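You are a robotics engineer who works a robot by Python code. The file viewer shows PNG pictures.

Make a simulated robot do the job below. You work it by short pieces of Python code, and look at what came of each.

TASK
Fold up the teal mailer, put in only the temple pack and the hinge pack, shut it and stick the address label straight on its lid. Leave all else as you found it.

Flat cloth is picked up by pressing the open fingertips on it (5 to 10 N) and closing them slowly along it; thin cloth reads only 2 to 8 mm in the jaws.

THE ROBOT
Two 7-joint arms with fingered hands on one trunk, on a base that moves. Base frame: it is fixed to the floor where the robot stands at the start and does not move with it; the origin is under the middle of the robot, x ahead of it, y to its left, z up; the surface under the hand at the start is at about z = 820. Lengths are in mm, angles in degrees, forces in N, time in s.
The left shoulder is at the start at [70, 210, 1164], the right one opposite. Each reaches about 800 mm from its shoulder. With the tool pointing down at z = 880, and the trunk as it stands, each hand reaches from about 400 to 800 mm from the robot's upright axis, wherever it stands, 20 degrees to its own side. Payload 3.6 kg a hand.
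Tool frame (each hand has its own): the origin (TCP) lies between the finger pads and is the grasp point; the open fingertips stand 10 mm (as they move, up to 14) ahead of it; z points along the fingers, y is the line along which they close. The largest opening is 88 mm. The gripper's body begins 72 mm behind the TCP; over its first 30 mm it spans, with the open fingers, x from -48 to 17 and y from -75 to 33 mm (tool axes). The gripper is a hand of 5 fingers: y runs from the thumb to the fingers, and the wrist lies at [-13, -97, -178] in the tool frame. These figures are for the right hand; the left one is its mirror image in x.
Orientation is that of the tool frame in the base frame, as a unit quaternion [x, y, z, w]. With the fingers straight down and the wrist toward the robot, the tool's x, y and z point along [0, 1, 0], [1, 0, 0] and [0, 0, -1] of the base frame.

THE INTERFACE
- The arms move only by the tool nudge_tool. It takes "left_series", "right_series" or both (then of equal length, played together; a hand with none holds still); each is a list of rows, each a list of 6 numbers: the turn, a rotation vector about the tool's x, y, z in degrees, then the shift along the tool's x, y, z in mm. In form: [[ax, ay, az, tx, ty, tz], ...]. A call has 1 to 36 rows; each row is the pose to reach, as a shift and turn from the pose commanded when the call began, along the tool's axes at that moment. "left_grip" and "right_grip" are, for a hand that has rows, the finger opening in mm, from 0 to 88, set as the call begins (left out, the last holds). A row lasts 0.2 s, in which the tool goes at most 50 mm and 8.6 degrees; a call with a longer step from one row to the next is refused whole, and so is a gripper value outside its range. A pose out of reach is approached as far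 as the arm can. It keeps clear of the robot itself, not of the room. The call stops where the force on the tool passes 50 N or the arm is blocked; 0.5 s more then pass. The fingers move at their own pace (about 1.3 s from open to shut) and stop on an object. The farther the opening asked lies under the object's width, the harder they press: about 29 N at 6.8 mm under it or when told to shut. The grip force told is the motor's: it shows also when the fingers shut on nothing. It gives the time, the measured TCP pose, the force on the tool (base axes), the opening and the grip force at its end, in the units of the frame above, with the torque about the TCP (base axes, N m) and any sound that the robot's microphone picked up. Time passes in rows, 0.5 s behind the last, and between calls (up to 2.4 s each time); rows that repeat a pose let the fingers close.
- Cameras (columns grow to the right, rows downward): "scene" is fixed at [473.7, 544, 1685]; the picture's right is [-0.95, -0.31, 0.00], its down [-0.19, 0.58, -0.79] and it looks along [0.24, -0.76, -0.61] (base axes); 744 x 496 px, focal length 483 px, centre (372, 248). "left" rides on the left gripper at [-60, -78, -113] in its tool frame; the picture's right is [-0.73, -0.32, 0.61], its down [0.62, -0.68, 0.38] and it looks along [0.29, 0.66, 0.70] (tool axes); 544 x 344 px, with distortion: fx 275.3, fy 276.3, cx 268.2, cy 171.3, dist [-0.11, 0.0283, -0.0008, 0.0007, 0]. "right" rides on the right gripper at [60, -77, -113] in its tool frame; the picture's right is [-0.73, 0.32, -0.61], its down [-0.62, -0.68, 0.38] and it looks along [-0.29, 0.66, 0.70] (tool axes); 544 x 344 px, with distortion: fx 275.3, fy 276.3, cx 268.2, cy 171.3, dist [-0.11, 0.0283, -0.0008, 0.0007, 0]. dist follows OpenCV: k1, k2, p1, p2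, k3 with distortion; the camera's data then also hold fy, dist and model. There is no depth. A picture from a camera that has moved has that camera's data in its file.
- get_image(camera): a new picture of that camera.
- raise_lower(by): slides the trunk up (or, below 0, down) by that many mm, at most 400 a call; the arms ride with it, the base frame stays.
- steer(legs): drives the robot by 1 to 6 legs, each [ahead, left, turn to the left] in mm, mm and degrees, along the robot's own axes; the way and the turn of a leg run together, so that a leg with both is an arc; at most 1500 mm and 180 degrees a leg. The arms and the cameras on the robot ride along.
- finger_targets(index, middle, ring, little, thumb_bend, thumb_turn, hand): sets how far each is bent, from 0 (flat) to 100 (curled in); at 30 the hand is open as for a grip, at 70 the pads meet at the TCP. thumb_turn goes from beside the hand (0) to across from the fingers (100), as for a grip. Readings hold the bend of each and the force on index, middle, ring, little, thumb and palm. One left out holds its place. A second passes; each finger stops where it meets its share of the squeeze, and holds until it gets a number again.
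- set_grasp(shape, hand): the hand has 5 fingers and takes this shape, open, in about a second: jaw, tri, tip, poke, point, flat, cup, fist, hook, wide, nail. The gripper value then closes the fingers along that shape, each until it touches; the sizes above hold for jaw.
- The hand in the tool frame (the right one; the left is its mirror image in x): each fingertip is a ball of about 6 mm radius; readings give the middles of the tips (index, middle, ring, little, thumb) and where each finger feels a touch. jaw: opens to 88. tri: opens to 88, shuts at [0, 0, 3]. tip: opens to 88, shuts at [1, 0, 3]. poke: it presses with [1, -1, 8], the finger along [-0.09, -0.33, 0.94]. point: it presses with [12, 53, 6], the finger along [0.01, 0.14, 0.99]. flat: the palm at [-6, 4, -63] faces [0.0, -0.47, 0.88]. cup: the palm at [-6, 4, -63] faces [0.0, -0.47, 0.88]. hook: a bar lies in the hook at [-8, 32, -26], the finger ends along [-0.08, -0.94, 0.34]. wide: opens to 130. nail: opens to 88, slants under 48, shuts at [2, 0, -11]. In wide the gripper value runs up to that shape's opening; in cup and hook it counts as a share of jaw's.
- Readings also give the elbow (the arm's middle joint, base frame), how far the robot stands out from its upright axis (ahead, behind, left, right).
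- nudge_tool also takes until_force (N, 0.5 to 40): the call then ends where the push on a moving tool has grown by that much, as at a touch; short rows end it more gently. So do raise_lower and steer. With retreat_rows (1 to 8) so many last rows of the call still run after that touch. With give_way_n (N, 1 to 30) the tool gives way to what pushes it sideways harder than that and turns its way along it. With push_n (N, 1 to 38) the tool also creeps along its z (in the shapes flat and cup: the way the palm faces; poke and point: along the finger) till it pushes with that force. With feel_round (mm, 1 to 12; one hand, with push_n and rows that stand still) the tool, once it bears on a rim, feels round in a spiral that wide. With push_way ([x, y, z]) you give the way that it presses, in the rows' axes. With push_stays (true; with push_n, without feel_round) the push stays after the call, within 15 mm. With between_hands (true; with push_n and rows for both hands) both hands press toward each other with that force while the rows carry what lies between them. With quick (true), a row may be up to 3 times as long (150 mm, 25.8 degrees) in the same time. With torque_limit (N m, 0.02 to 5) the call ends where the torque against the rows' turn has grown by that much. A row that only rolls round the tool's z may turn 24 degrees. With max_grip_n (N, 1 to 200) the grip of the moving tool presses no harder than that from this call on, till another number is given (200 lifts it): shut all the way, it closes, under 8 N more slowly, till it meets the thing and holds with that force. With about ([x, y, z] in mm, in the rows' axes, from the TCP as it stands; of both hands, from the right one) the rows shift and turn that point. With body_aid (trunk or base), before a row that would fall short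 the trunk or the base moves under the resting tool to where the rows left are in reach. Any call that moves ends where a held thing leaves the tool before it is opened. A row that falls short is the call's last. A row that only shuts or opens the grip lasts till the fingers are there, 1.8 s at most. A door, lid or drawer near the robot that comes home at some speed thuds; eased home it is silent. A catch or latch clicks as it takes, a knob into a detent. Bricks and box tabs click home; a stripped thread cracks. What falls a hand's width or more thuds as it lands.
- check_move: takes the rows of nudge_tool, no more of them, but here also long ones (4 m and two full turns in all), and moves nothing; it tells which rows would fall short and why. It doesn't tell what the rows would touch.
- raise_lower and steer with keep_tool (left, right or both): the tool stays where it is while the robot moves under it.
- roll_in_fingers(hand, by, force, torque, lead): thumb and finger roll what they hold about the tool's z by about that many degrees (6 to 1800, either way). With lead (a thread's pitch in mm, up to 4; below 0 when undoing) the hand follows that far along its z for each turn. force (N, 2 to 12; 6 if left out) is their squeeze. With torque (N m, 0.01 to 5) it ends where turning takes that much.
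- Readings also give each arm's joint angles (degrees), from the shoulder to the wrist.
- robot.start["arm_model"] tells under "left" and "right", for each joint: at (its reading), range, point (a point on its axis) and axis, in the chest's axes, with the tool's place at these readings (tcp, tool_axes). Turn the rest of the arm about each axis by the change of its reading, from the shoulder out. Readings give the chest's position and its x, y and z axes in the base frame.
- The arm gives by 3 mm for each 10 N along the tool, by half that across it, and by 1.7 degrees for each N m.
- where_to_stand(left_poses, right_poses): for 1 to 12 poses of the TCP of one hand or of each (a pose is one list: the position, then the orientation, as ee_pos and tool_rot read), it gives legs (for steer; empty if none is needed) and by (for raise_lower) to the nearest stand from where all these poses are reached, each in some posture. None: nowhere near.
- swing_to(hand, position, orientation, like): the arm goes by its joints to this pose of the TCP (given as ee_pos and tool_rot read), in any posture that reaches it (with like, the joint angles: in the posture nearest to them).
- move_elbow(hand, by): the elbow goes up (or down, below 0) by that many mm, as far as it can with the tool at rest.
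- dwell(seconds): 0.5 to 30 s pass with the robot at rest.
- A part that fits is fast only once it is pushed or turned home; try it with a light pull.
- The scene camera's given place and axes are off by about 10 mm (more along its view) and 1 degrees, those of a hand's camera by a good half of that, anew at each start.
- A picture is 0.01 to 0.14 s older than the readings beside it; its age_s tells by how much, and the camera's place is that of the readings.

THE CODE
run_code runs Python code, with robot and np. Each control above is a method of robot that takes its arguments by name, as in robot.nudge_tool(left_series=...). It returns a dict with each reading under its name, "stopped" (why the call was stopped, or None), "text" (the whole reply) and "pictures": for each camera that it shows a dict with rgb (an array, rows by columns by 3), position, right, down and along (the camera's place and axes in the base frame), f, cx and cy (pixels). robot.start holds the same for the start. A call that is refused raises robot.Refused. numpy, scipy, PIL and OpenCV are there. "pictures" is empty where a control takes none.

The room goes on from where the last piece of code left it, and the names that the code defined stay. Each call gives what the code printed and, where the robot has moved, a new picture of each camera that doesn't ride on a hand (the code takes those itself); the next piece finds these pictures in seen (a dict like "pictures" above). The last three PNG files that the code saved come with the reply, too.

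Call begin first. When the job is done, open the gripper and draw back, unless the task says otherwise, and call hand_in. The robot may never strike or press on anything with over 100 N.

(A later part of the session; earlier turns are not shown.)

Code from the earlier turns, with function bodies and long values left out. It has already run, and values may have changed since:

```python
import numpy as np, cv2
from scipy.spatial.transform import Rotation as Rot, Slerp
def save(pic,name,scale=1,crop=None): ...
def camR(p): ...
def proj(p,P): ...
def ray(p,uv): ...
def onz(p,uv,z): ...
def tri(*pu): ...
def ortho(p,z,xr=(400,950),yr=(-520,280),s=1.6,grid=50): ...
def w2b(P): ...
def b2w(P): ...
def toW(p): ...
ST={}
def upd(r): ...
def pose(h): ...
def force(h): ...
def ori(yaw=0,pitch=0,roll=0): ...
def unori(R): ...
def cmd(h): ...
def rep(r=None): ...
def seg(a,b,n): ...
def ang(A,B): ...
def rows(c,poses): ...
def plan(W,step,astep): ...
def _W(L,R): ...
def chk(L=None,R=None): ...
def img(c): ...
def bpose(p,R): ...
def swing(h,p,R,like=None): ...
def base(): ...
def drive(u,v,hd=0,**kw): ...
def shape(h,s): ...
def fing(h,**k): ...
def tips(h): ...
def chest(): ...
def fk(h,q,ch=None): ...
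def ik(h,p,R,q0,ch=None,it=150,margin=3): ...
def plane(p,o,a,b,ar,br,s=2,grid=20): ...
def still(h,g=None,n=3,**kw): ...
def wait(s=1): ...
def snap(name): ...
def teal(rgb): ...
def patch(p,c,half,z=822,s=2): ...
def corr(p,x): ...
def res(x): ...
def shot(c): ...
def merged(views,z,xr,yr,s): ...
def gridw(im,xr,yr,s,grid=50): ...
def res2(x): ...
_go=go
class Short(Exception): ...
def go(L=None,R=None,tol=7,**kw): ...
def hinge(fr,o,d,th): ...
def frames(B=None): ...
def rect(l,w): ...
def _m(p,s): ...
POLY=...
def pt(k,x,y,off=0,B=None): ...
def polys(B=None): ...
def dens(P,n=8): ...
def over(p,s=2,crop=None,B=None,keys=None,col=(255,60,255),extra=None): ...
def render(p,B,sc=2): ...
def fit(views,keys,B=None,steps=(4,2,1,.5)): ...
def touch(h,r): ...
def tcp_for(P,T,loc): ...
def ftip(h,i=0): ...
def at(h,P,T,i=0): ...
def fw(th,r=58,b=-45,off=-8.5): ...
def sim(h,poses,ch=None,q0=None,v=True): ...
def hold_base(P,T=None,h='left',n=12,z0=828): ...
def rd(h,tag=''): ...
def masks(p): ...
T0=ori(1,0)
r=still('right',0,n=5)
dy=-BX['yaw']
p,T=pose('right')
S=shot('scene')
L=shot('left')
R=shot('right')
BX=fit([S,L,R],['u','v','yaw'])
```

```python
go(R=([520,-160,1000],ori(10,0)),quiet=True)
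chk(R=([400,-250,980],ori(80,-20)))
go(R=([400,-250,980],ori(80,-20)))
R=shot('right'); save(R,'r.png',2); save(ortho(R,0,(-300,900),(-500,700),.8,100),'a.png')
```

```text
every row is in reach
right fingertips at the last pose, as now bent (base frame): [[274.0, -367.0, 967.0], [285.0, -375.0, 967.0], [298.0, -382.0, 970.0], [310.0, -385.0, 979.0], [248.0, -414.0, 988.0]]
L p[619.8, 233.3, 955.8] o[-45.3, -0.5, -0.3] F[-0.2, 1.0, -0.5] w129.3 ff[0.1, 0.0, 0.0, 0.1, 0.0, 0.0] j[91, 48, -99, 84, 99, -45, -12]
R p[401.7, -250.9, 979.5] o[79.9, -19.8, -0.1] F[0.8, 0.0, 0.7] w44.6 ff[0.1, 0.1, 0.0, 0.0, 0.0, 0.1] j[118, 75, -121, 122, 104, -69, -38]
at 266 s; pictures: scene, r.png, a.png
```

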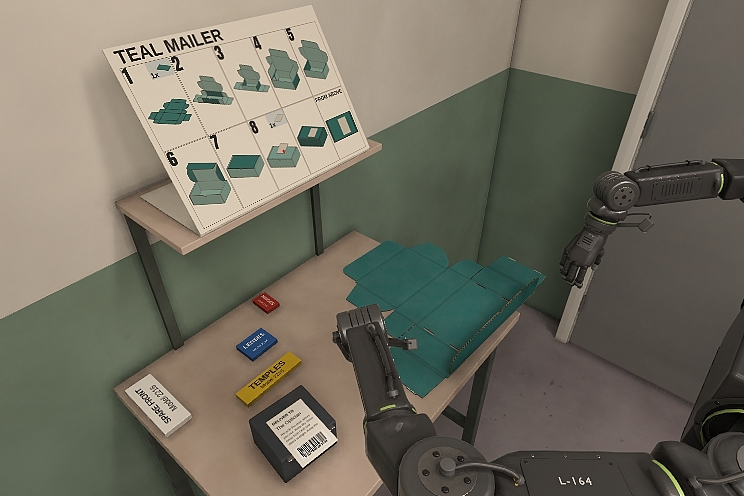

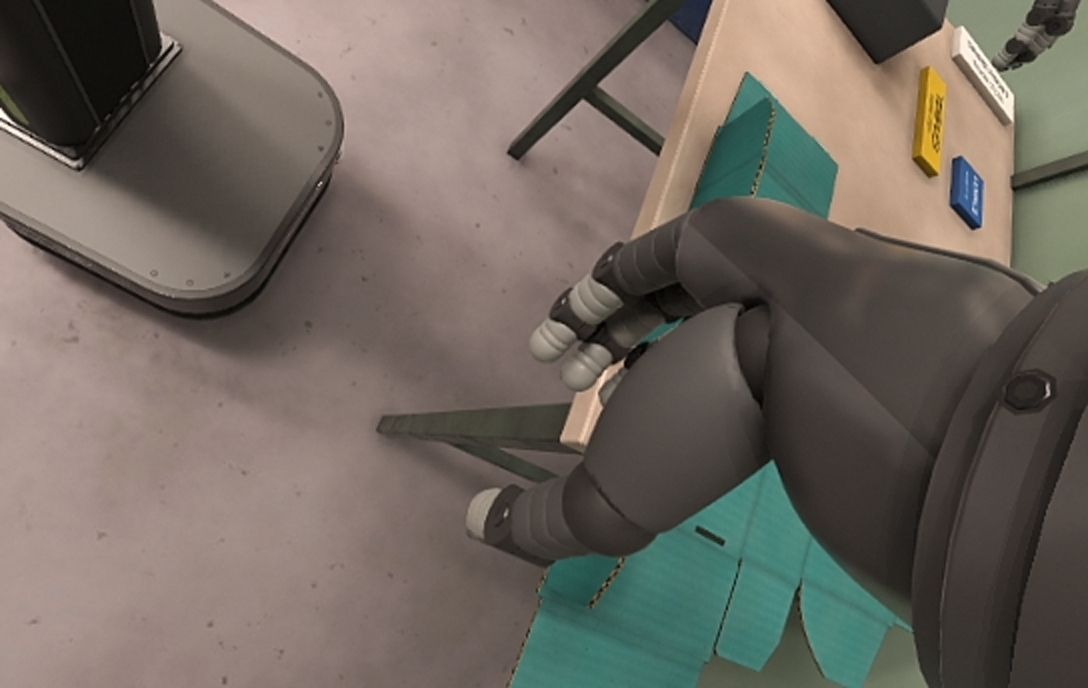

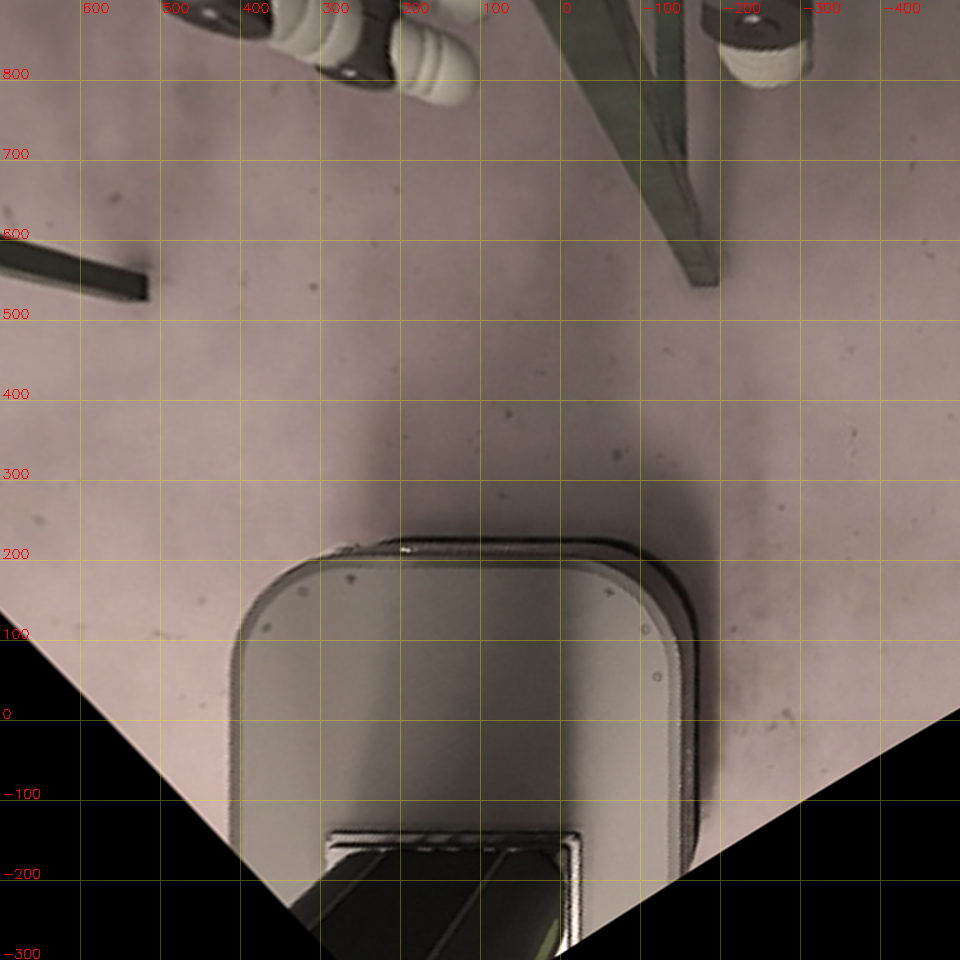

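```python
fv=np.array([0,.85,.52]);fv/=np.linalg.norm(fv); mv=np.array([0,-fv[2],fv[1]])
FLATM=np.array([[1,0,0],fv,mv]).T   # tool coords of (x,f,m)
def flat_ori(f,m):
    f=np.array(f,float);f/=np.linalg.norm(f);m=np.array(m,float);m-=f*(m@f);m/=np.linalg.norm(m)
    return np.array([np.cross(f,m),f,m]).T@FLATM.T
MID={'right':np.array([-9,88.7,-16.]),'left':np.array([9,88.7,-16.])}
def bw(th,s=58,b=-101,off=-8.5,t=20,roll=None,sw=0):
    O,ex,ey,n=frames(dict(BX,B=th))['B']; P=O+s*ex+b*ey+off*n
    _,ex2,_,n2=frames(dict(BX,B=th if roll is None else roll))['B']
    tt=np.radians(t); f=ey*np.cos(tt)+n*np.sin(tt)+ex*np.tan(np.radians(sw)); T=flat_ori(f,n2)
    return (P-T@MID['right'],T)
c,C=chest(); print(c)
def chAt(u,v,z,hd=0): return (np.array([u+2,v,z],float),Rot.from_euler('z',hd,degrees=True).as_matrix())
for u,v,z in ((200,-200,1170),(200,-300,1170),(200,-300,1050),(240,-300,1100)):
  for q0 in ([60,50,-90,90,-60,-30,0],[40,40,-40,90,0,30,-90],[40,40,-40,90,90,-30,-120],[40,40,-40,90,-90,30,60]):
    w,Q=sim('right',[bw(th) for th in range(0,136,15)],chAt(u,v,z),q0,v=False); print((u,v,z),round(w,1),Q[0].round(),Q[6].round(),Q[-1].round())
```

```text
[  16.4   39.4 1179.5]
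(200, -200, 1170) 143.2 [  36.   28.  -73.   56. -161.  -78.   44.] [  87.   27. -140.   72. -161.  -78.  -50.] [  89.   25. -144.   72. -161.  -66.  -88.]
(200, -200, 1170) 166.4 [  27.   24.  -53.   55.   -0.   78. -127.] [  40.   37.  -53.   86.  -47.   78. -169.] [  38.   39.  -47.  114.  -87.   78. -169.]
(200, -200, 1170) 166.4 [  27.   24.  -53.   55.    0.   78. -127.] [  40.   37.  -53.   86.  -47.   78. -169.] [  38.   39.  -47.  114.  -87.   78. -169.]
(200, -200, 1170) 143.2 [  36.   28.  -73.   56. -161.  -78.   44.] [  87.   27. -140.   72. -161.  -78.  -50.] [  89.   25. -144.   72. -161.  -66.  -88.]
(200, -300, 1170) 116.2 [  38.   15.  -77.   46. -161.  -78.   40.] [  81.   16. -132.   62. -161.  -78.  -44.] [  93.   14. -144.   77. -161.  -56.  -81.]
(200, -300, 1170) 135.3 [  32.   12.  -58.   45.   -0.   78. -132.] [  42.   24.  -54.   79.  -52.   78. -169.] [  45.   30.  -60.  108.  -90.   69. -169.]
(200, -300, 1170) 135.3 [  32.   12.  -58.   45.    0.   78. -132.] [  42.   24.  -54.   79.  -52.   78. -169.] [  45.   30.  -60.  108.  -90.   69. -169.]
(200, -300, 1170) 116.2 [  38.   15.  -77.   46. -161.  -78.   40.] [  81.   16. -132.   62. -161.  -78.  -44.] [  93.   14. -144.   77. -161.  -56.  -81.]
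(200, -300, 1050) 73.3 [  44.   18.  -74.   54. -161.  -78.   45.] [  92.   22. -126.   73. -161.  -78.  -34.] [ 112.   18. -144.   89. -161.  -58.  -72.]
(200, -300, 1050) 88.7 [  37.   14.  -55.   52.   -0.   78. -126.] [  54.   27.  -59.   81.  -38.   78. -169.] [  50.   28.  -48.  108.  -78.   78. -169.]
(200, -300, 1050) 88.7 [  37.   14.  -55.   52.    0.   78. -126.] [  54.   27.  -59.   81.  -38.   78. -169.] [  50.   28.  -48.  108.  -78.   78. -169.]
(200, -300, 1050) 73.3 [  44.   18.  -74.   54. -161.  -78.   45.] [  92.   22. -126.   73. -161.  -78.  -34.] [ 112.   18. -144.   89. -161.  -58.  -72.]
(240, -300, 1100) 71.1 [  39.   20.  -77.   58. -161.  -78.   39.] [  88.   21. -131.   74. -161.  -78.  -41.] [ 107.   20. -144.   96. -161.  -49.  -78.]
(240, -300, 1100) 89.9 [  31.   16.  -57.   56.   -0.   78. -131.] [  44.   27.  -55.   86.  -45.   78. -169.] [  41.   29.  -49.  114.  -84.   78. -169.]
(240, -300, 1100) 89.9 [  31.   16.  -57.   56.    0.   78. -131.] [  44.   27.  -55.   86.  -45.   78. -169.] [  41.   29.  -49.  114.  -84.   78. -169.]
(240, -300, 1100) 71.1 [  39.   20.  -77.   58. -161.  -78.   39.] [  88.   21. -131.   74. -161.  -78.  -41.] [ 107.   20. -144.   96. -161.  -49.  -78.]
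at 266 s; pictures: none, as the robot has not moved
```

```python
OBS={'disp':[(588,325),(722,312),(735,440),(602,455)],'temple':[(795,253),(836,253),(836,410),(795,410)],'lens':[(883,253),(945,253),(945,333),(883,333)],'hinge':[(975,170),(1040,170),(1040,215),(975,215)],'post':[(1040,-60),(1080,-60),(1080,-25),(1040,-25)]}
def mind(B):
    P=np.concatenate([dens(p,6) for p in polys(B).values()])[:,:2]; out={}
    for k,o in OBS.items():
        c=np.float32(o); out[k]=round(min(-cv2.pointPolygonTest(c,(float(a),float(b)),True) for a,b in P))
    return out
def bpath(B0,u1,v1,y1,n,ca=80):
    def com(B): t=np.radians(B['yaw']); return np.array([B['u']+ca*np.cos(t),B['v']+ca*np.sin(t)])
    B1=dict(B0,u=u1,v=v1,yaw=y1); c0,c1=com(B0),com(B1); out=[]
    for s in np.linspace(0,1,n+1):
        y=B0['yaw']+(y1-B0['yaw'])*s; c=c0+(c1-c0)*s; t=np.radians(y); out.append(dict(B0,u=c[0]-ca*np.cos(t),v=c[1]-ca*np.sin(t),yaw=y))
    return out
BP=bpath(BX,590,60,-90,9)
def grip_pose(B,b=40,h=47): return (pt('F',h,-b,-1,dict(B,F=90)),ori(B['yaw'],0))
for B in BP: print(round(B['u']),round(B['v']),round(B['yaw']),mind(B),grip_pose(B)[0])
for u,v in((40,-60),(80,-40),(80,-100)):
    w,Q=sim('left',[grip_pose(B) for B in BP],chAt(u,v,1175),[90,30,-110,100,50,-60,90],v=False); print(u,v,round(w,1),Q[0].round(),Q[-1].round(),Q.min(0).round(),Q.max(0).round())
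```

```text
601 -118 -2 {'disp': 167, 'temple': 157, 'lens': 210, 'hinge': 163, 'post': 76} [526.8 -76.1 868.5]
592 -94 -12 {'disp': 142, 'temple': 127, 'lens': 195, 'hinge': 174, 'post': 81} [526.6 -39.3 868.5]
586 -69 -21 {'disp': 115, 'temple': 108, 'lens': 166, 'hinge': 194, 'post': 101} [530.6  -4.6 868.5]
582 -46 -31 {'disp': 98, 'temple': 97, 'lens': 146, 'hinge': 196, 'post': 135} [538.4  27.4 868.5]
580 -24 -41 {'disp': 89, 'temple': 81, 'lens': 138, 'hinge': 170, 'post': 148} [549.4  56.1 868.5]
580 -3 -51 {'disp': 95, 'temple': 60, 'lens': 128, 'hinge': 154, 'post': 165} [563.1  80.9 868.5]
581 16 -61 {'disp': 120, 'temple': 47, 'lens': 111, 'hinge': 150, 'post': 194} [578.8 101.4 868.5]
583 33 -70 {'disp': 145, 'temple': 65, 'lens': 95, 'hinge': 146, 'post': 199} [595.7 117.5 868.5]
586 48 -80 {'disp': 162, 'temple': 92, 'lens': 102, 'hinge': 135, 'post': 184} [613.1 128.8 868.5]
590 60 -90 {'disp': 176, 'temple': 118, 'lens': 127, 'hinge': 123, 'post': 182} [630.  135.5 868.5]
40 -60 0.0 [  87.   17. -111.  106.   42.  -74.  103.] [ 80.  36. -97.  56. 129. -65. -83.] [  80.   17. -132.   56.   40.  -74.  -83.] [103.  48. -97. 114. 129. -21. 103.]
80 -40 0.0 [  89.   12. -114.  111.   43.  -78.  111.] [  83.   42. -103.   74.  128.  -56.  -75.] [  83.   12. -144.   74.   36.  -78.  -75.] [ 111.   49. -103.  121.  128.  -13.  111.]
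80 -100 0.0 [  87.   24. -113.  119.   38.  -78.  106.] [  85.   46. -107.   70.  134.  -60.  -84.] [  85.   24. -144.   70.   34.  -78.  -84.] [ 111.   56. -107.  125.  134.  -14.  106.]
at 266 s; pictures: none, as the robot has not moved
```

```python
go(R=([470,-290,1010],ori(25,5)),L=([560,180,980],ori(-10,0)),quiet=True)
shape('left','jaw')
drive(35,-60,0)
S=shot('scene');L=shot('left'); BX=fit([S,L],['u','v','yaw'])
BP=bpath(BX,590,60,-90,9)
p,T=grip_pose(BX); p=p+[2,0,0]
chk(L=[(p+[0,0,65],T),(p,T)]+[grip_pose(B) for B in BP])
go(L=(p+[0,0,65],T),lg=50,quiet=True); go(L=(p,T),step=15,hold=1,quiet=True)
r=still('left',0,n=5); rep(r); print(tips('left'))
S=shot('scene'); BX=fit([S],['u','v','yaw']); save(over(S,3,(260,220,570,470)),'a.png')
```

```text
left jaw [[-4.8, 49.9, 1.9], [9.3, 51.1, 2.8], [22.7, 53.1, -1.4], [36.9, 50.7, -18.2], [-1.3, -51.3, 0.8]] [30.0, 29.0, 28.0, 28.0, 28.0, 97.0]
L p[582.2, 81.8, 981.8] o[-10.1, -0.0, 0.0] F[0.7, -0.3, -0.6] w81.5 ff[0.0, 0.0, 0.0, 0.1, 0.1, 0.0] j[100, 46, -106, 112, 58, -60, 66]
R p[491.0, -387.1, 1010.5] o[25.1, 4.9, -0.0] F[-0.2, 0.2, -0.3] w44.6 ff[0.0, 0.0, 0.0, 0.1, 0.0, 0.1] j[115, 90, -115, 122, 83, -48, 9]
base (array([ 30.9, -55.9]), -0.1999999999999993)
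fit {'u': 599.5, 'v': -117.5, 'yaw': -1.8} 3551
every row is in reach
left fingertips at the last pose, as now bent (base frame): [[606.0, -177.0, 866.0], [619.0, -183.0, 865.0], [631.0, -189.0, 868.0], [644.0, -192.0, 884.0], [651.0, -88.0, 867.0]]
L p[529.1, -76.3, 866.6] o[-1.7, 0.3, -0.2] F[-0.5, -0.4, -0.3] w0.1 ff[18.4, 4.4, 3.9, 0.5, 27.2, 0.0] j[94, 13, -120, 105, 45, -67, 109]
R p[490.0, -388.5, 1010.4] o[25.1, 4.9, 0.0] F[-0.0, -0.7, 0.1] w44.6 ff[0.0, 0.2, 0.0, 0.0, 0.0, 0.0] j[115, 90, -114, 123, 83, -49, 9]
[[530.  -81.3 863.5]
 [530.4 -67.1 865.5]
 [530.1 -53.9 865.5]
 [529.6 -40.6 876.3]
 [520.2 -76.1 864. ]]
fit {'u': 604.5, 'v': -115.5, 'yaw': 1.4} 2475
at 279 s; pictures: scene, a.png
```

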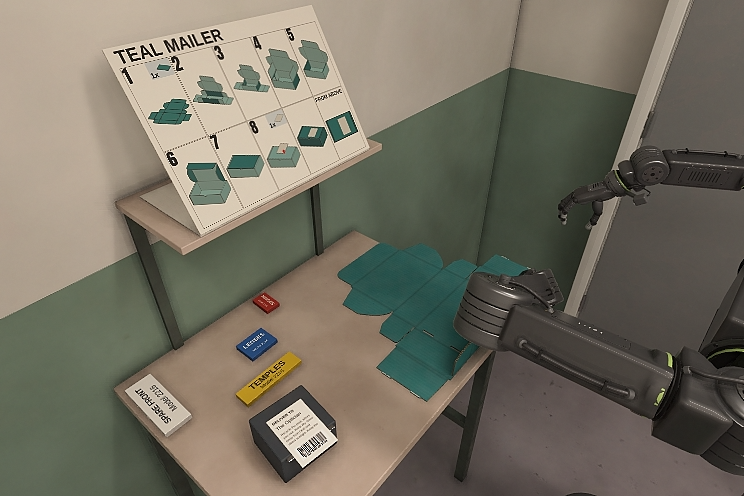

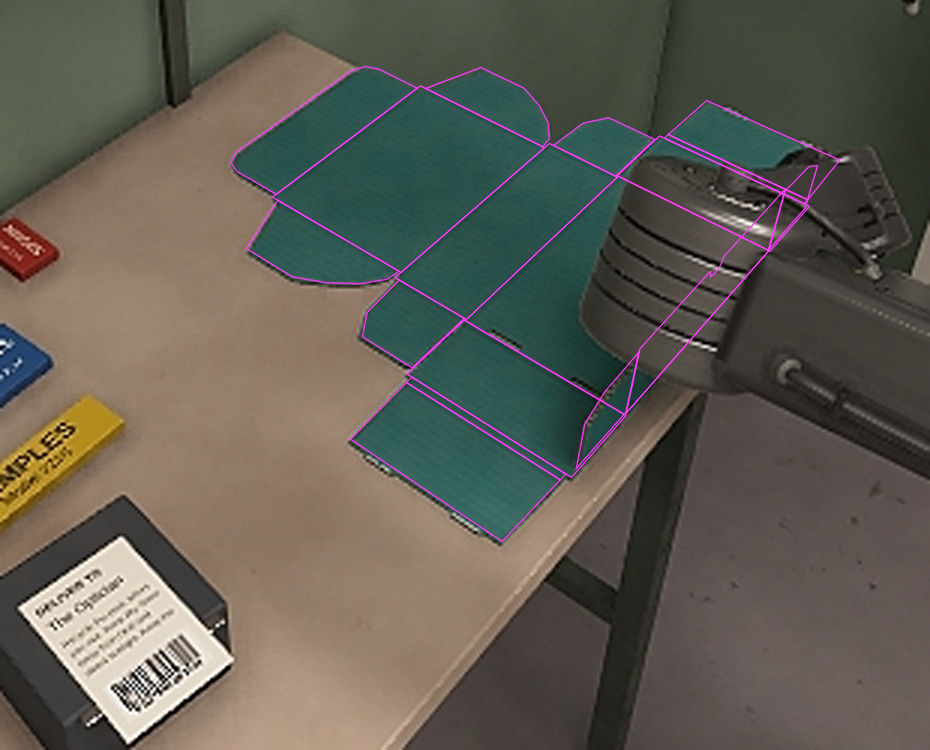

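```python
def Bmat(B): return np.array([B['u'],B['v'],B['z']]),Rot.from_euler('z',B['yaw'],degrees=True).as_matrix()
def carried(h,BP,dz=1.0):
    p,T=pose(h); o,Q=Bmat(BP[0]); lp=Q.T@(p-o); lT=Q.T@T
    return [(Bmat(B)[0]+Bmat(B)[1]@lp+[0,0,dz],Bmat(B)[1]@lT) for B in BP]
BP=bpath(BX,588,60,-89,10); W=carried('left',BP,1.5)
go(L=W[1:6],step=10,astep=3,hold=1)
S=shot('scene'); BX=fit([S],['u','v','yaw'],BP[5]); print(BP[5]['u'],BP[5]['v'],BP[5]['yaw']); save(over(S,3,(260,220,570,470)),'l.png')
if abs(BX['yaw']-BP[5]['yaw'])<8:
    go(L=W[6:],step=10,astep=3,hold=2)
    S=shot('scene'); BX=fit([S],['u','v','yaw'],BP[-1]); save(over(S,3,(260,220,570,470)),'a.png')
```

```text
L p[553.0, 70.2, 870.0] o[-46.9, -0.1, -0.5] F[0.2, 0.1, 0.4] w0.1 ff[22.5, 2.9, 1.4, 0.0, 26.7, 0.0] j[102, 43, -131, 105, 69, -20, 29]
R p[489.9, -388.2, 1010.4] o[25.1, 4.9, 0.0] F[-0.4, 0.2, 1.2] w44.6 ff[0.1, 0.0, 0.0, 0.0, 0.0, 0.0] j[115, 90, -115, 122, 83, -48, 9]
fit {'u': np.float64(593.7), 'v': np.float64(-1.9), 'yaw': np.float64(-32.2)} 2465
579.1953376008696 -11.395166770516973 -43.800000000000004
at 284 s; pictures: scene, l.png
```

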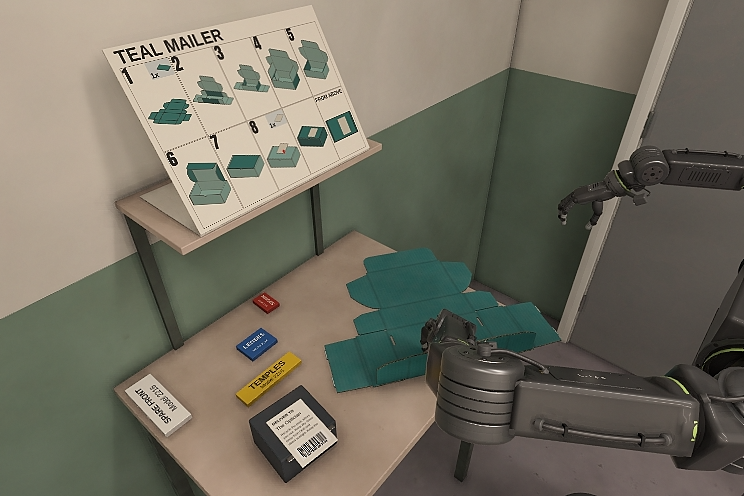

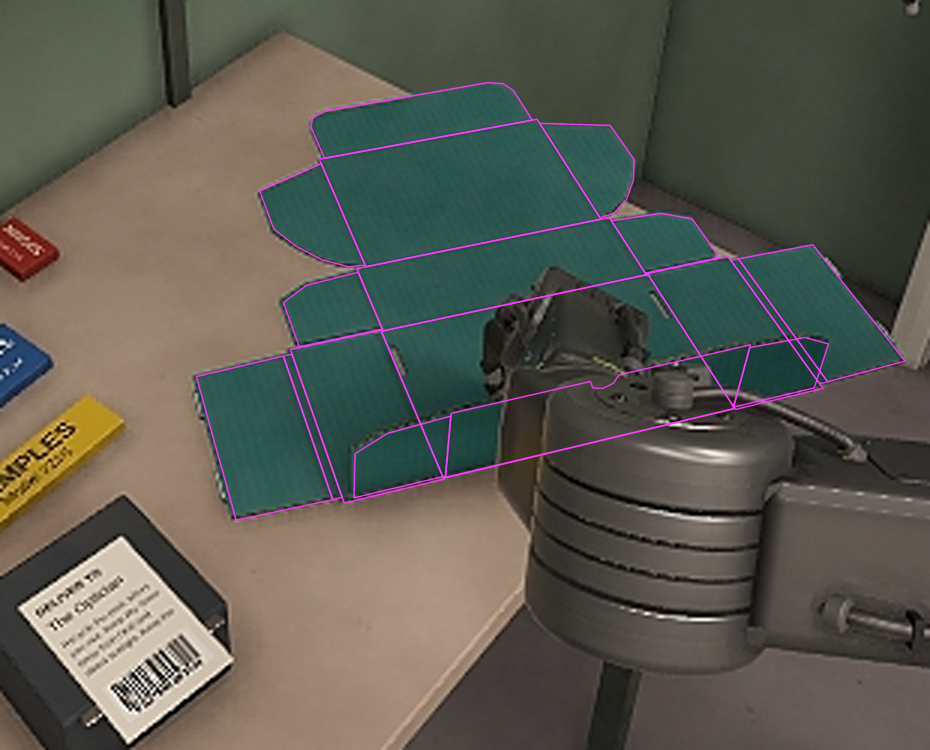

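```python
for tgt in ((580,15,-55),(584,40,-75),(588,60,-89)):
    BP=bpath(BX,*tgt,4); W=carried('left',BP,0)
    md=min(min(mind(B).values()) for B in BP); print('clear',md)
    if md<25: break
    go(L=W[1:],step=10,astep=3,hold=2)
    S=shot('scene'); BX=fit([S],['u','v','yaw'],BP[-1]); BX={k:float(v) for k,v in BX.items()}
save(over(S,3,(260,220,570,470)),'a.png'); print(tips('left'))
```

```text
clear 44
L p[569.7, 97.5, 870.1] o[-69.6, 0.0, -0.1] F[-0.3, 0.4, 0.0] w0.1 ff[22.7, 3.4, 1.4, 0.0, 27.3, 0.1] j[89, 47, -113, 91, 115, -35, -42]
R p[490.0, -387.9, 1010.5] o[25.1, 4.9, -0.0] F[-1.0, -0.4, -0.1] w44.6 ff[0.0, 0.1, 0.0, 0.0, 0.1, 0.1] j[115, 90, -115, 122, 83, -48, 9]
fit {'u': np.float64(578.0), 'v': np.float64(17.0), 'yaw': np.float64(-55.8)} 2435
clear 41
L p[602.4, 118.9, 871.0] o[-88.7, 0.2, -0.3] F[0.6, -0.1, 0.5] w0.1 ff[22.4, 4.1, 2.1, 0.0, 28.4, 0.0] j[81, 40, -101, 69, 127, -57, -75]
R p[490.1, -388.1, 1010.4] o[25.1, 4.9, 0.0] F[-0.5, 0.6, -0.4] w44.6 ff[0.0, 0.0, 0.0, 0.1, 0.0, 0.1] j[115, 90, -115, 123, 83, -48, 9]
fit {'u': np.float64(582.0), 'v': np.float64(39.0), 'yaw': np.float64(-76.0)} 2316
clear 82
L p[628.0, 132.4, 868.4] o[-101.9, 0.0, -0.1] F[-1.5, -0.0, 0.3] w0.1 ff[21.5, 4.2, 2.2, 0.0, 27.8, 0.0] j[79, 30, -97, 47, 130, -74, -95]
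R p[489.9, -388.2, 1010.5] o[25.1, 4.9, 0.0] F[-0.1, 0.1, 0.1] w44.6 ff[0.1, 0.1, 0.0, 0.0, 0.1, 0.0] j[115, 90, -115, 123, 83, -48, 9]
fit {'u': np.float64(587.5), 'v': np.float64(60.0), 'yaw': np.float64(-91.4)} 2213
[[622.8 131.3 865.5]
 [636.5 129.9 868.1]
 [650.7 129.6 869. ]
 [663.  125.8 879.1]
 [630.1 141.2 866.3]]
at 290 s; pictures: scene, a.png
```

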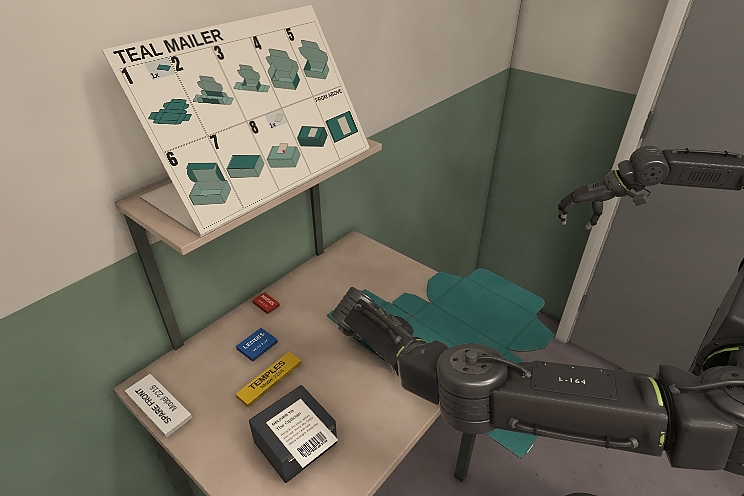

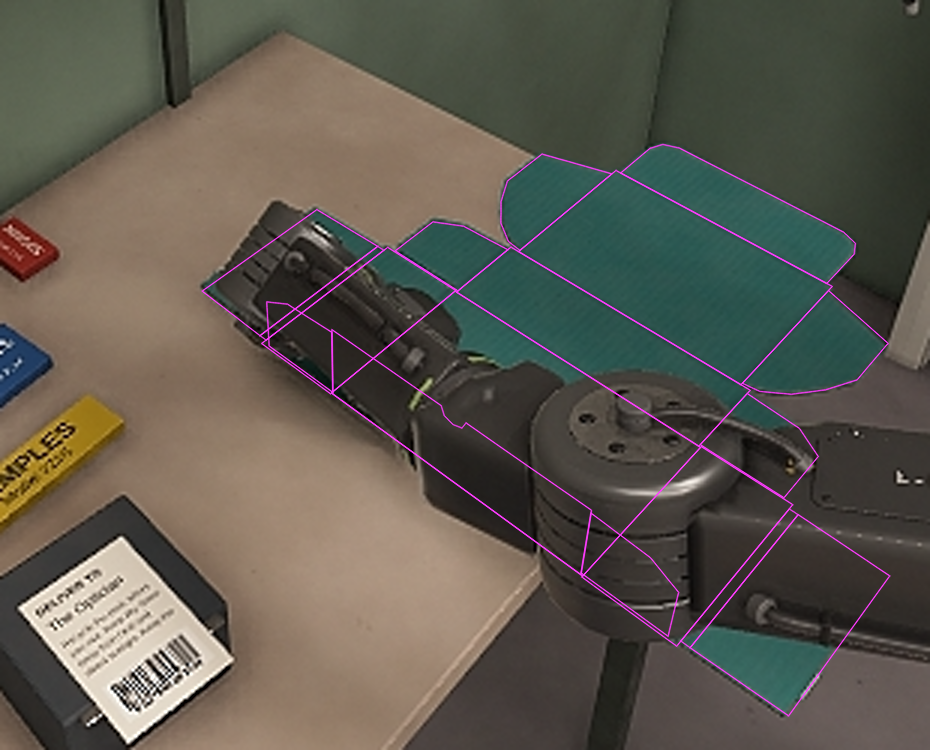

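```python
src=r'''
MCP=np.array([[7,27,-58],[-8,29,-57],[-22,27,-59],[-35,21,-62.]]); FLEN=[68,73,69,58]
def spheres(h,tipsL=None):
    t=np.array(ST[h+'_fingertips'] if tipsL is None else tipsL,float).copy()
    if h=='left': t[:,0]*=-1
    S=[];N=[]
    def chain(a,b,L,side,r0,r1,name):
        d=b-a;c=np.linalg.norm(d);sag=np.sqrt(max(L*L-c*c,0)*3/16); w=side-d*(side@d)/c/c; w/=np.linalg.norm(w)
        for s in np.linspace(0,1,8):
            S.append(np.r_[a+d*s+w*sag*4*s*(1-s),r0+(r1-r0)*s]); N.append(name+('T' if s==1 else ''))
    for i in range(4):
        d=t[i]-MCP[i]; chain(MCP[i],t[i],FLEN[i],np.array([0,d[2],-d[1]]),9,6,'imrl'[i])
    tb=np.array([6,-20,-72.]); side=np.array([1.,0,0])*min(1,max(0,(t[4][0]-5)/25))+np.array([0,-1.,.3])*(1-min(1,max(0,(t[4][0]-5)/25)))
    chain(tb,t[4],84,side,15,6,'t')
    for s in np.linspace(0,1,5):
        for x in(2,-13,-30): S.append([x,-45+s*62,-98+s*34,14-2*s]);N.append('palm')
    ax=np.array([0,.6,.8]); e2=np.array([0,.8,-.6]); c=np.array([-13,-55,-110.])
    for k,rr in((0,38),(22,40),(48,42),(80,48)):
        for a in np.arange(0,6.28,.52): S.append(np.r_[c-ax*k+(rr-10)*(np.cos(a)*e2+np.sin(a)*np.array([1,0,0])),10]);N.append('wrist%d'%k)
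    S+=[[62,-82,-119,18],[40,-82,-128,10]];N+=['cam','cam']
    S=np.array(S,float)
    if h=='left': S[:,0]*=-1
    return S,N
def wsph(h,pT,tipsL=None):
    S,N=spheres(h,tipsL); return np.c_[pT[0]+S[:,:3]@pT[1].T,S[:,3]],N
def pdist(P,k,f):
    O,ex,ey,n=f[k]; d=P-O; q=np.c_[d@ex,d@ey]; z=d@n+1.25; V=np.array(POLY[k],float); A=V;Bv=np.roll(V,-1,0); E=Bv-A
    t=np.clip(((q[:,None]-A)*E).sum(-1)/(E*E).sum(-1),0,1); e=np.linalg.norm(q[:,None]-(A+t[...,None]*E),axis=-1).min(1)
    c=((A[:,1]>q[:,1:2])!=(Bv[:,1]>q[:,1:2]))&(q[:,0:1]<E[:,0]*(q[:,1:2]-A[:,1])/(E[:,1]+1e-9)+A[:,0]); e[c.sum(1)%2==1]=0
    return np.hypot(e,z)-1.25
def tabled(P):
    a=(502-.0215*P[:,1])-P[:,0]; b=(-207+.0215*(P[:,0]-507))-P[:,1]; z=np.maximum(P[:,2]-819.7,765-P[:,2])
    D=np.c_[a,b,z]; return np.linalg.norm(np.maximum(D,0),axis=1)+np.minimum(D.max(1),0)
def boxd(P,lo,hi):
    D=np.maximum(np.array(lo)-P,P-np.array(hi)); return np.linalg.norm(np.maximum(D,0),axis=1)+np.minimum(D.max(1),0)
def clear(h,pT,B=None,tipsL=None,other=None,n=5,skip=()):
    S,N=wsph(h,pT,tipsL); f=frames(B); out=[]
    D={k:pdist(S[:,:3],k,f)-S[:,3] for k in POLY}; D['table']=tabled(S[:,:3])-S[:,3]
    D['disp']=boxd(S[:,:3],(585,318,800),(735,460,895))-S[:,3]; D['shelf']=boxd(S[:,:3],(845,-60,1190),(1100,440,1500))-S[:,3]
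    if other is not None: D['other']=(np.linalg.norm(S[:,None,:3]-other[None,:,:3],axis=-1)-other[None,:,3]).min(1)-S[:,3]
    for k,d in D.items():
        if k in skip: continue
        best={}
        for nm,v in zip(N,d): best[nm]=min(best.get(nm,1e9),v)
        out+=[(round(float(v)),nm,k) for nm,v in best.items()]
    return sorted(out)[:n]
def bp(a,b,h=0,B=None): return pt('base',a,b,h,B)
'''
open('lib7.py','w').write(src); exec(src)
still('left',40,n=6)
p,T=pose('left'); go(L=(p+[0,0,70],T),step=15,quiet=True)
go(L=([560,150,960],ori(-30,0)),quiet=True)
drive(-40,10,0)
shape('left','wide'); shape('right','flat'); wait(1.5)
S=shot('scene');L=shot('left');R=shot('right'); BX=fit([S,L,R],['u','v','yaw']); BX={k:float(v) for k,v in BX.items()}
save(over(S,3,(260,220,570,470)),'a.png'); save(over(L),'l.png'); save(over(R),'r.png')
```

```text
L p[487.5, 218.4, 959.6] o[-29.9, 0.3, 0.0] F[0.7, 0.6, 0.9] w39.1 ff[0.0, 0.0, 0.0, 0.0, 0.0, 0.0] j[111, 59, -124, 113, 74, -37, 31]
R p[422.4, -321.1, 1010.0] o[25.2, 4.9, -0.1] F[-0.1, -0.0, 0.2] w44.6 ff[0.0, 0.0, 0.0, 0.1, 0.0, 0.0] j[115, 90, -115, 122, 83, -48, 9]
base (array([-33.2,   4. ]), 0.0)
left wide [[-6.1, 69.8, -11.9], [9.3, 67.3, -8.6], [23.1, 66.5, -10.7], [37.6, 61.2, -26.9], [1.2, -68.9, -11.7]] [14.0, 18.0, 16.0, 6.0, 0.0, 100.0]
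right flat [[10.4, 78.3, -16.6], [-8.9, 84.0, -10.8], [-27.5, 80.4, -16.9], [-44.7, 61.6, -26.6], [38.7, 43.6, -37.8]] [2.0, 4.0, 2.0, 7.0, 71.0, 20.0]
fit {'u': 589.5, 'v': 64.5, 'yaw': -91.6} 4125
at 303 s; pictures: scene, a.png, l.png, r.png
```

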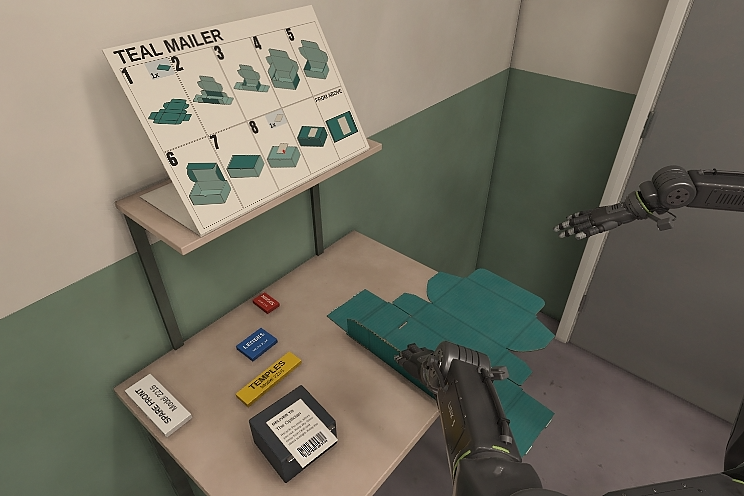

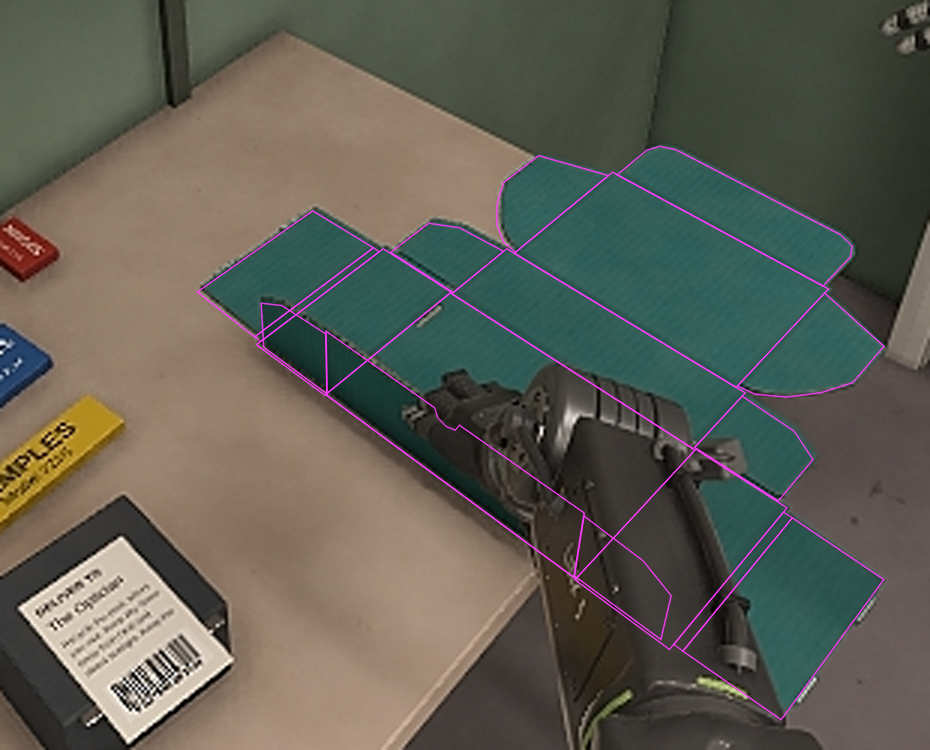

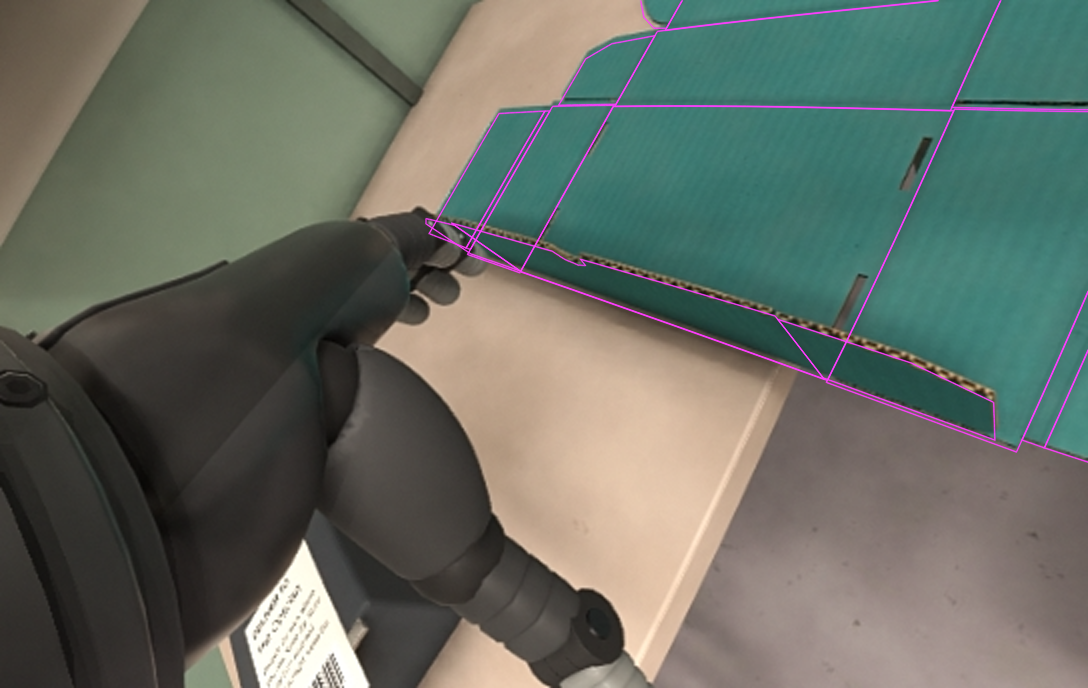

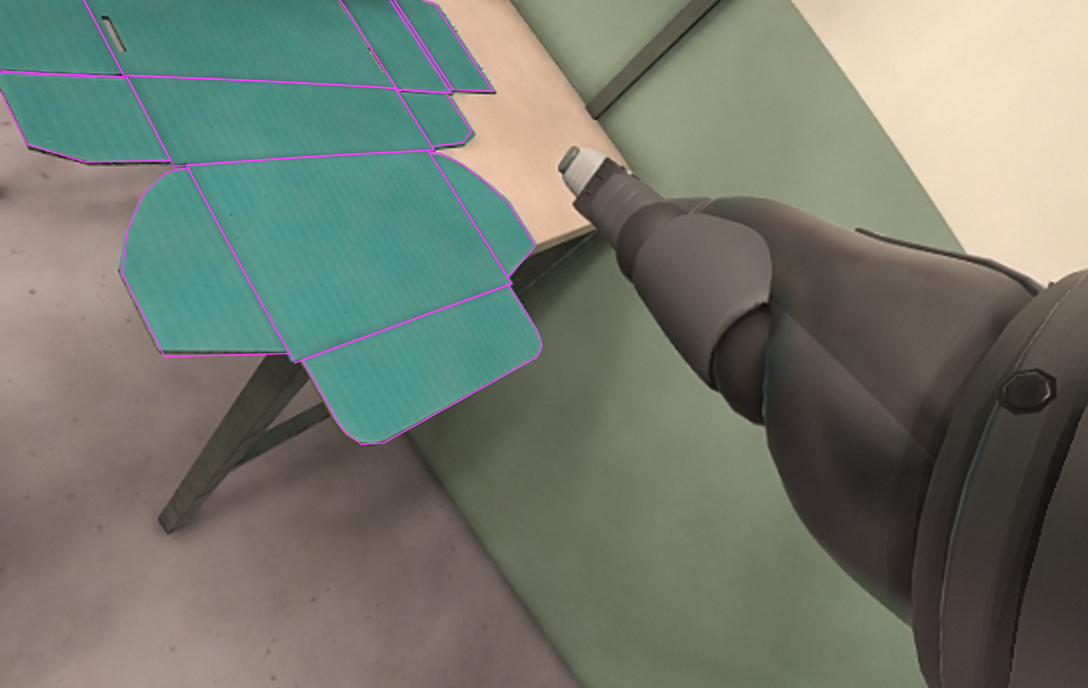

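```python
FLAT_R=np.array([[10,80.6,-20.8],[-9,88.7,-16],[-27.5,82.2,-20],[-45.7,63.8,-30.4],[34,47.3,-39.8]]); FLAT_L=FLAT_R*[-1,1,1]
WIDE_L=np.array([[-4.7,69.9,-11.9],[9.3,71.4,-10.9],[22.1,70.6,-15.3],[37.4,64.1,-29.1],[0,-70.9,-13.2]]); WIDE_R=WIDE_L*[-1,1,1]
def behind(h,k,B,x,y,T,tipsL,i=1,gap=0):
    """pose with the leading fingertip touching the outer face of panel k; fingertip i over (x,y)"""
    O,ex,ey,n=frames(B)[k]; t=np.array(tipsL)@T.T; lead=(t@n).max()-t[i]@n
    return (O+x*ex+y*ey-(8.5+gap+lead)*n-t[i],T)
def bw(th,gap=0):
    yaw=np.interp(th,[0,30,60,90,131],[15,25,38,45,45]); pit=np.interp(th,[0,30,60,90,131],[43,38,30,22,8])
    return behind('right','B',dict(BX,B=th),np.interp(th,[0,60,131],[55,56,54]),np.interp(th,[0,15,60],[-103,-103,-88]),ori(yaw,pit),FLAT_R,1,gap)
def wide_hold(a,b,yaw): return (bp(a,b,-6.5),ori(yaw,1))
def flat_hold(a,b,yaw=-4,slope=20,dz=0):
    T=ori(yaw,31.5-slope); return (bp(a,b,6.5+dz)-T@FLAT_L[1],T)
H1=wide_hold(0,5,-30); H2=flat_hold(-27,-55)
for th in (0,15,30,60,90,100,115,131):
    B=dict(BX,B=th); H,tl=(H1,WIDE_L) if th<=100 else (H2,FLAT_L)
    print(th,'R',clear('right',bw(th),B,FLAT_R,wsph('left',H,tl)[0],n=7)); print('    L',clear('left',H,B,tl,n=5,skip=('base','table')))
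print(sim('right',[bw(0,15)]+[bw(th) for th in range(0,136,15)],q0=[50,50,-105,113,-40,-30,100],v=True)[0])
sim('left',[H1,H2])
```

```text
0 R [(-3, 'i', 'eBR'), (-1, 'l', 'FR'), (-1, 'm', 'B'), (-1, 'm', 'eBR'), (-1, 'r', 'FR'), (0, 'mT', 'B'), (0, 'r', 'B')]
    L [(12, 'wrist0', 'F'), (19, 'palm', 'F'), (22, 'wrist22', 'F'), (31, 'iT', 'B'), (34, 'i', 'B')]
15 R [(-3, 'i', 'eBR'), (0, 'iT', 'eBR'), (1, 'iT', 'B'), (2, 'm', 'B'), (2, 'm', 'eBR'), (2, 'mT', 'B'), (5, 'i', 'B')]
    L [(12, 'wrist0', 'F'), (19, 'palm', 'F'), (22, 'wrist22', 'F'), (31, 'iT', 'B'), (34, 'rT', 'SL')]
30 R [(-1, 'i', 'eBR'), (0, 'iT', 'B'), (0, 'iT', 'eBR'), (2, 'i', 'B'), (3, 'tT', 'eBR'), (5, 'mT', 'B'), (6, 'm', 'B')]
    L [(12, 'wrist0', 'F'), (19, 'palm', 'F'), (22, 'wrist22', 'F'), (31, 'iT', 'B'), (34, 'rT', 'SL')]
60 R [(0, 'iT', 'B'), (2, 'i', 'B'), (3, 'i', 'eBR'), (4, 'iT', 'eBR'), (5, 'tT', 'eBR'), (8, 'mT', 'B'), (10, 'i', 'FR')]
    L [(12, 'wrist0', 'F'), (19, 'palm', 'F'), (22, 'wrist22', 'F'), (32, 'iT', 'B'), (34, 'rT', 'SL')]
90 R [(0, 'iT', 'B'), (3, 'iT', 'eBR'), (6, 'i', 'B'), (6, 'i', 'eBR'), (6, 'mT', 'B'), (11, 'i', 'LID'), (11, 'iT', 'LID')]
    L [(12, 'wrist0', 'F'), (19, 'palm', 'F'), (22, 'wrist22', 'F'), (31, 'iT', 'B'), (32, 'i', 'B')]
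100 R [(0, 'iT', 'B'), (3, 'iT', 'eBR'), (6, 'mT', 'B'), (7, 'i', 'B'), (7, 'i', 'eBR'), (10, 'iT', 'LID'), (11, 'i', 'LID')]
    L [(12, 'wrist0', 'F'), (19, 'palm', 'F'), (22, 'cam', 'LID'), (22, 'wrist22', 'F'), (23, 'cam', 'FR')]
115 R [(0, 'iT', 'B'), (3, 'iT', 'eBR'), (5, 'mT', 'B'), (8, 'i', 'B'), (8, 'i', 'eBR'), (8, 'iT', 'LID'), (10, 'iT', 'FR')]
    L [(4, 'lT', 'F'), (5, 'l', 'F'), (9, 'l', 'eFR'), (9, 'palm', 'eFR'), (17, 't', 'SR')]
131 R [(0, 'iT', 'B'), (3, 'iT', 'eBR'), (3, 'mT', 'B'), (7, 'iT', 'LID'), (8, 'i', 'B'), (9, 'i', 'eBR'), (9, 'iT', 'FR')]
    L [(4, 'lT', 'F'), (5, 'l', 'F'), (9, 'l', 'eFR'), (9, 'palm', 'eFR'), (17, 't', 'SR')]
[428. -67. 726.] [ 35.  36. -98.  94. -60. -62. 119.] 0.0 elb [ 182. -360.  958.] wr [ 246. -129.  790.]
[428. -67. 741.] [ 36.  37. -98.  98. -58. -62. 117.] 0.0 elb [ 183. -367.  964.] wr [ 246. -129.  805.]
[426. -74. 756.] [ 39.  42. -99. 103. -56. -56. 115.] 0.0 elb [ 185. -389.  984.] wr [ 253. -151.  828.]
[430. -79. 770.] [  43.   46. -100.  107.  -53.  -49.  114.] 0.0 elb [ 189. -406. 1005.] wr [ 267. -169.  851.]
[433. -84. 787.] [  49.   50. -102.  110.  -47.  -39.  110.] 0.0 elb [ 196. -422. 1032.] wr [ 287. -189.  880.]
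[439. -85. 804.] [  58.   52. -105.  111.  -38.  -30.  106.] 0.0 elb [ 207. -430. 1060.] wr [ 310. -201.  909.]
[438. -79. 818.] [  67.   52. -111.  113.  -27.  -27.  100.] 0.0 elb [ 225. -428. 1087.] wr [ 323. -198.  935.]
[439. -70. 829.] [  77.   49. -118.  114.  -17.  -25.   96.] 0.0 elb [ 246. -419. 1115.] wr [ 337. -189.  957.]
[436. -57. 837.] [  86.   44. -125.  115.   -5.  -28.   92.] 0.0 elb [ 270. -399. 1144.] wr [ 343. -168.  979.]
[434. -44. 841.] [  92.   37. -130.  115.    6.  -30.   91.] 0.0 elb [ 292. -373. 1171.] wr [ 351. -146.  996.]
[433. -31. 839.] [  96.   32. -132.  114.   13.  -30.   90.] 0.0 elb [ 307. -347. 1186.] wr [ 357. -125. 1002.]
0.008255746681297716
[594.  64. 815.] [  85.   20. -119.   70.   67.  -26.   42.] 0.0 elb [ 329.  299. 1136.] wr [514. 125. 991.]
[451.  90. 795.] [  66.   36. -108.  112.    7.  -70.  100.] 0.0 elb [ 273.  376. 1065.] wr [322. 111. 950.]
at 303 s; pictures: none, as the robot has not moved
```

```python
def bw(th,gap=0):
    yaw=np.interp(th,[0,30,60,90,131],[12,24,38,45,45]); pit=np.interp(th,[0,30,60,90,131],[48,42,30,22,8])
    return behind('right','B',dict(BX,B=th),np.interp(th,[0,60,131],[54,56,54]),np.interp(th,[0,12,40,60],[-103,-103,-88,-82]),ori(yaw,pit),FLAT_R,1,gap)
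def pathclear(h,W,B=None,tipsL=None,other=None,skip=()):
    P=plan({h:W},10,4)[h]; worst=[]
    for q in P: worst.append((clear(h,q,B,tipsL,other,1,skip)[0],q[0].round().tolist()))
    print('path',h,min(worst)); return min(worst)[0][0]
WL=[(H1[0]+[0,0,110],H1[1]),(H1[0]+[0,0,13],H1[1])]
pathclear('left',WL)
go(L=WL,hold=1,quiet=True)
r=_go(L=(H1[0]-[0,0,10],H1[1]),step=2,until_force=3,quiet=True)
r=still('left',n=8,push_n=24,push_stays=True); rep(r)
T=bw(0)[1]
WR=[(tcp_for([420,-380,900],ori(15,30),FLAT_R[1]),ori(15,30)),(tcp_for([430,-350,785],T,FLAT_R[1]),T),(bw(0,25)[0]+[-25,0,0],T),bw(0,12)]
pathclear('right',WR); chk(R=WR)
```

```text
path left ((13, 'mT', 'base'), [594.0, 64.0, 828.0])
STOP: stopped in row 8 (left hand): the force on the tool changed by as much as was asked; the commanded pose now lies on the row's line, as far along as the tool got
L p[593.8, 63.1, 816.5] o[-30.4, 1.0, 0.0] F[1.0, 1.0, 2.3] w129.5 ff[0.1, 0.0, 0.0, 0.0, 1.9, 0.0] j[84, 21, -118, 71, 65, -26, 42]
R p[422.3, -321.8, 1010.3] o[25.2, 4.9, 0.0] F[-0.5, 0.3, -0.7] w0.0 ff[0.0, 0.0, 0.0, 0.0, 0.0, 0.0] j[114, 90, -115, 123, 82, -48, 9]
L p[594.0, 63.8, 814.5] o[-29.9, 1.3, 0.2] F[-2.7, 2.1, 22.5] w130.0 ff[0.1, 10.0, 0.1, 0.1, 12.7, 0.0] j[83, 20, -118, 69, 65, -25, 42]
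R p[419.4, -323.0, 1010.8] o[25.4, 5.1, -0.1] F[0.4, 0.1, 0.0] w0.0 ff[0.0, 0.0, 0.0, 0.0, 0.0, 0.0] j[114, 90, -115, 122, 83, -47, 9]
path right ((11, 'mT', 'B'), [435.0, -62.0, 724.0])
every row is in reach
right fingertips at the last pose, as now bent (base frame): [[416.0, -231.0, 793.0], [419.0, -251.0, 801.0], [409.0, -268.0, 794.0], [385.0, -282.0, 792.0], [385.0, -200.0, 785.0]]
at 309 s; pictures: scene
```

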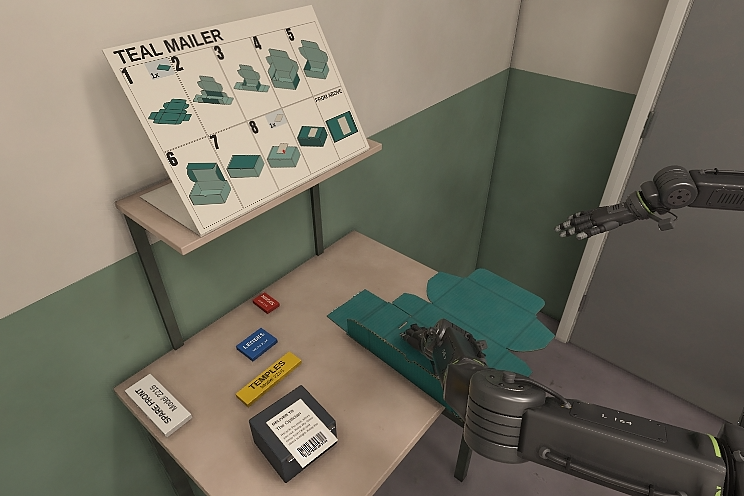

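```python
go(R=WR[:3],quiet=True); go(R=WR[3],step=10,hold=1); print(tips('right'))
for th in (0,10,20,32,45):
    r=go(R=bw(th),step=6,astep=3,quiet=True); rd('right',th)
print(touch('right',r))
S=shot('scene'); BX['B']=45; B2=fit([S],['B','LID']); save(over(S,3,(260,190,570,470)),'a.png')
```

```text
L p[595.9, 62.6, 815.0] o[-30.1, 1.6, 0.1] F[-0.2, -0.5, 24.2] w130.0 ff[0.0, 10.7, 0.0, 0.0, 13.4, 0.0] j[83, 20, -117, 69, 65, -25, 42]
R p[435.2, -64.2, 724.4] o[11.8, 47.8, 0.1] F[-0.3, 0.5, 0.3] w0.0 ff[0.1, 0.0, 0.0, 0.0, 0.0, 0.0] j[30, 31, -94, 87, -66, -65, 122]
[[ 472.   -48.   793.7]
 [ 483.6  -63.   801.4]
 [ 481.2  -82.6  794.1]
 [ 464.  -105.5  792.8]
 [ 431.3  -30.8  786. ]]
0 F [-0.3  0.3  0.9] ff [0.0, 0.2, 0.1, 0.0, 0.0, 0.0] | other [-1.  -0.3 24.8]
10 F [-0.7  2.  -3.7] ff [0.0, 3.3, 0.0, 0.1, 0.0, 0.1] | other [-0.3 -0.  24.1]
20 F [-1.5 -0.  -5.2] ff [0.0, 5.1, 0.1, 0.0, 0.0, 0.1] | other [-0.5 -0.1 24.8]
32 F [-2.4 -2.2 -7.6] ff [1.2, 5.9, 0.0, 0.0, 0.1, 0.1] | other [-0.5  0.4 24. ]
45 F [-2.2 -2.3 -5.6] ff [4.7, 1.1, 0.0, 0.0, 0.0, 0.0] | other [ 0.3  0.1 23.9]
right_touch: [[12.7, 82.7, -25.5], [-4.9, 97.3, -29.4], -, -, -]
fit {'B': 45, 'LID': -3.0} 2570
at 325 s; pictures: scene, a.png
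```

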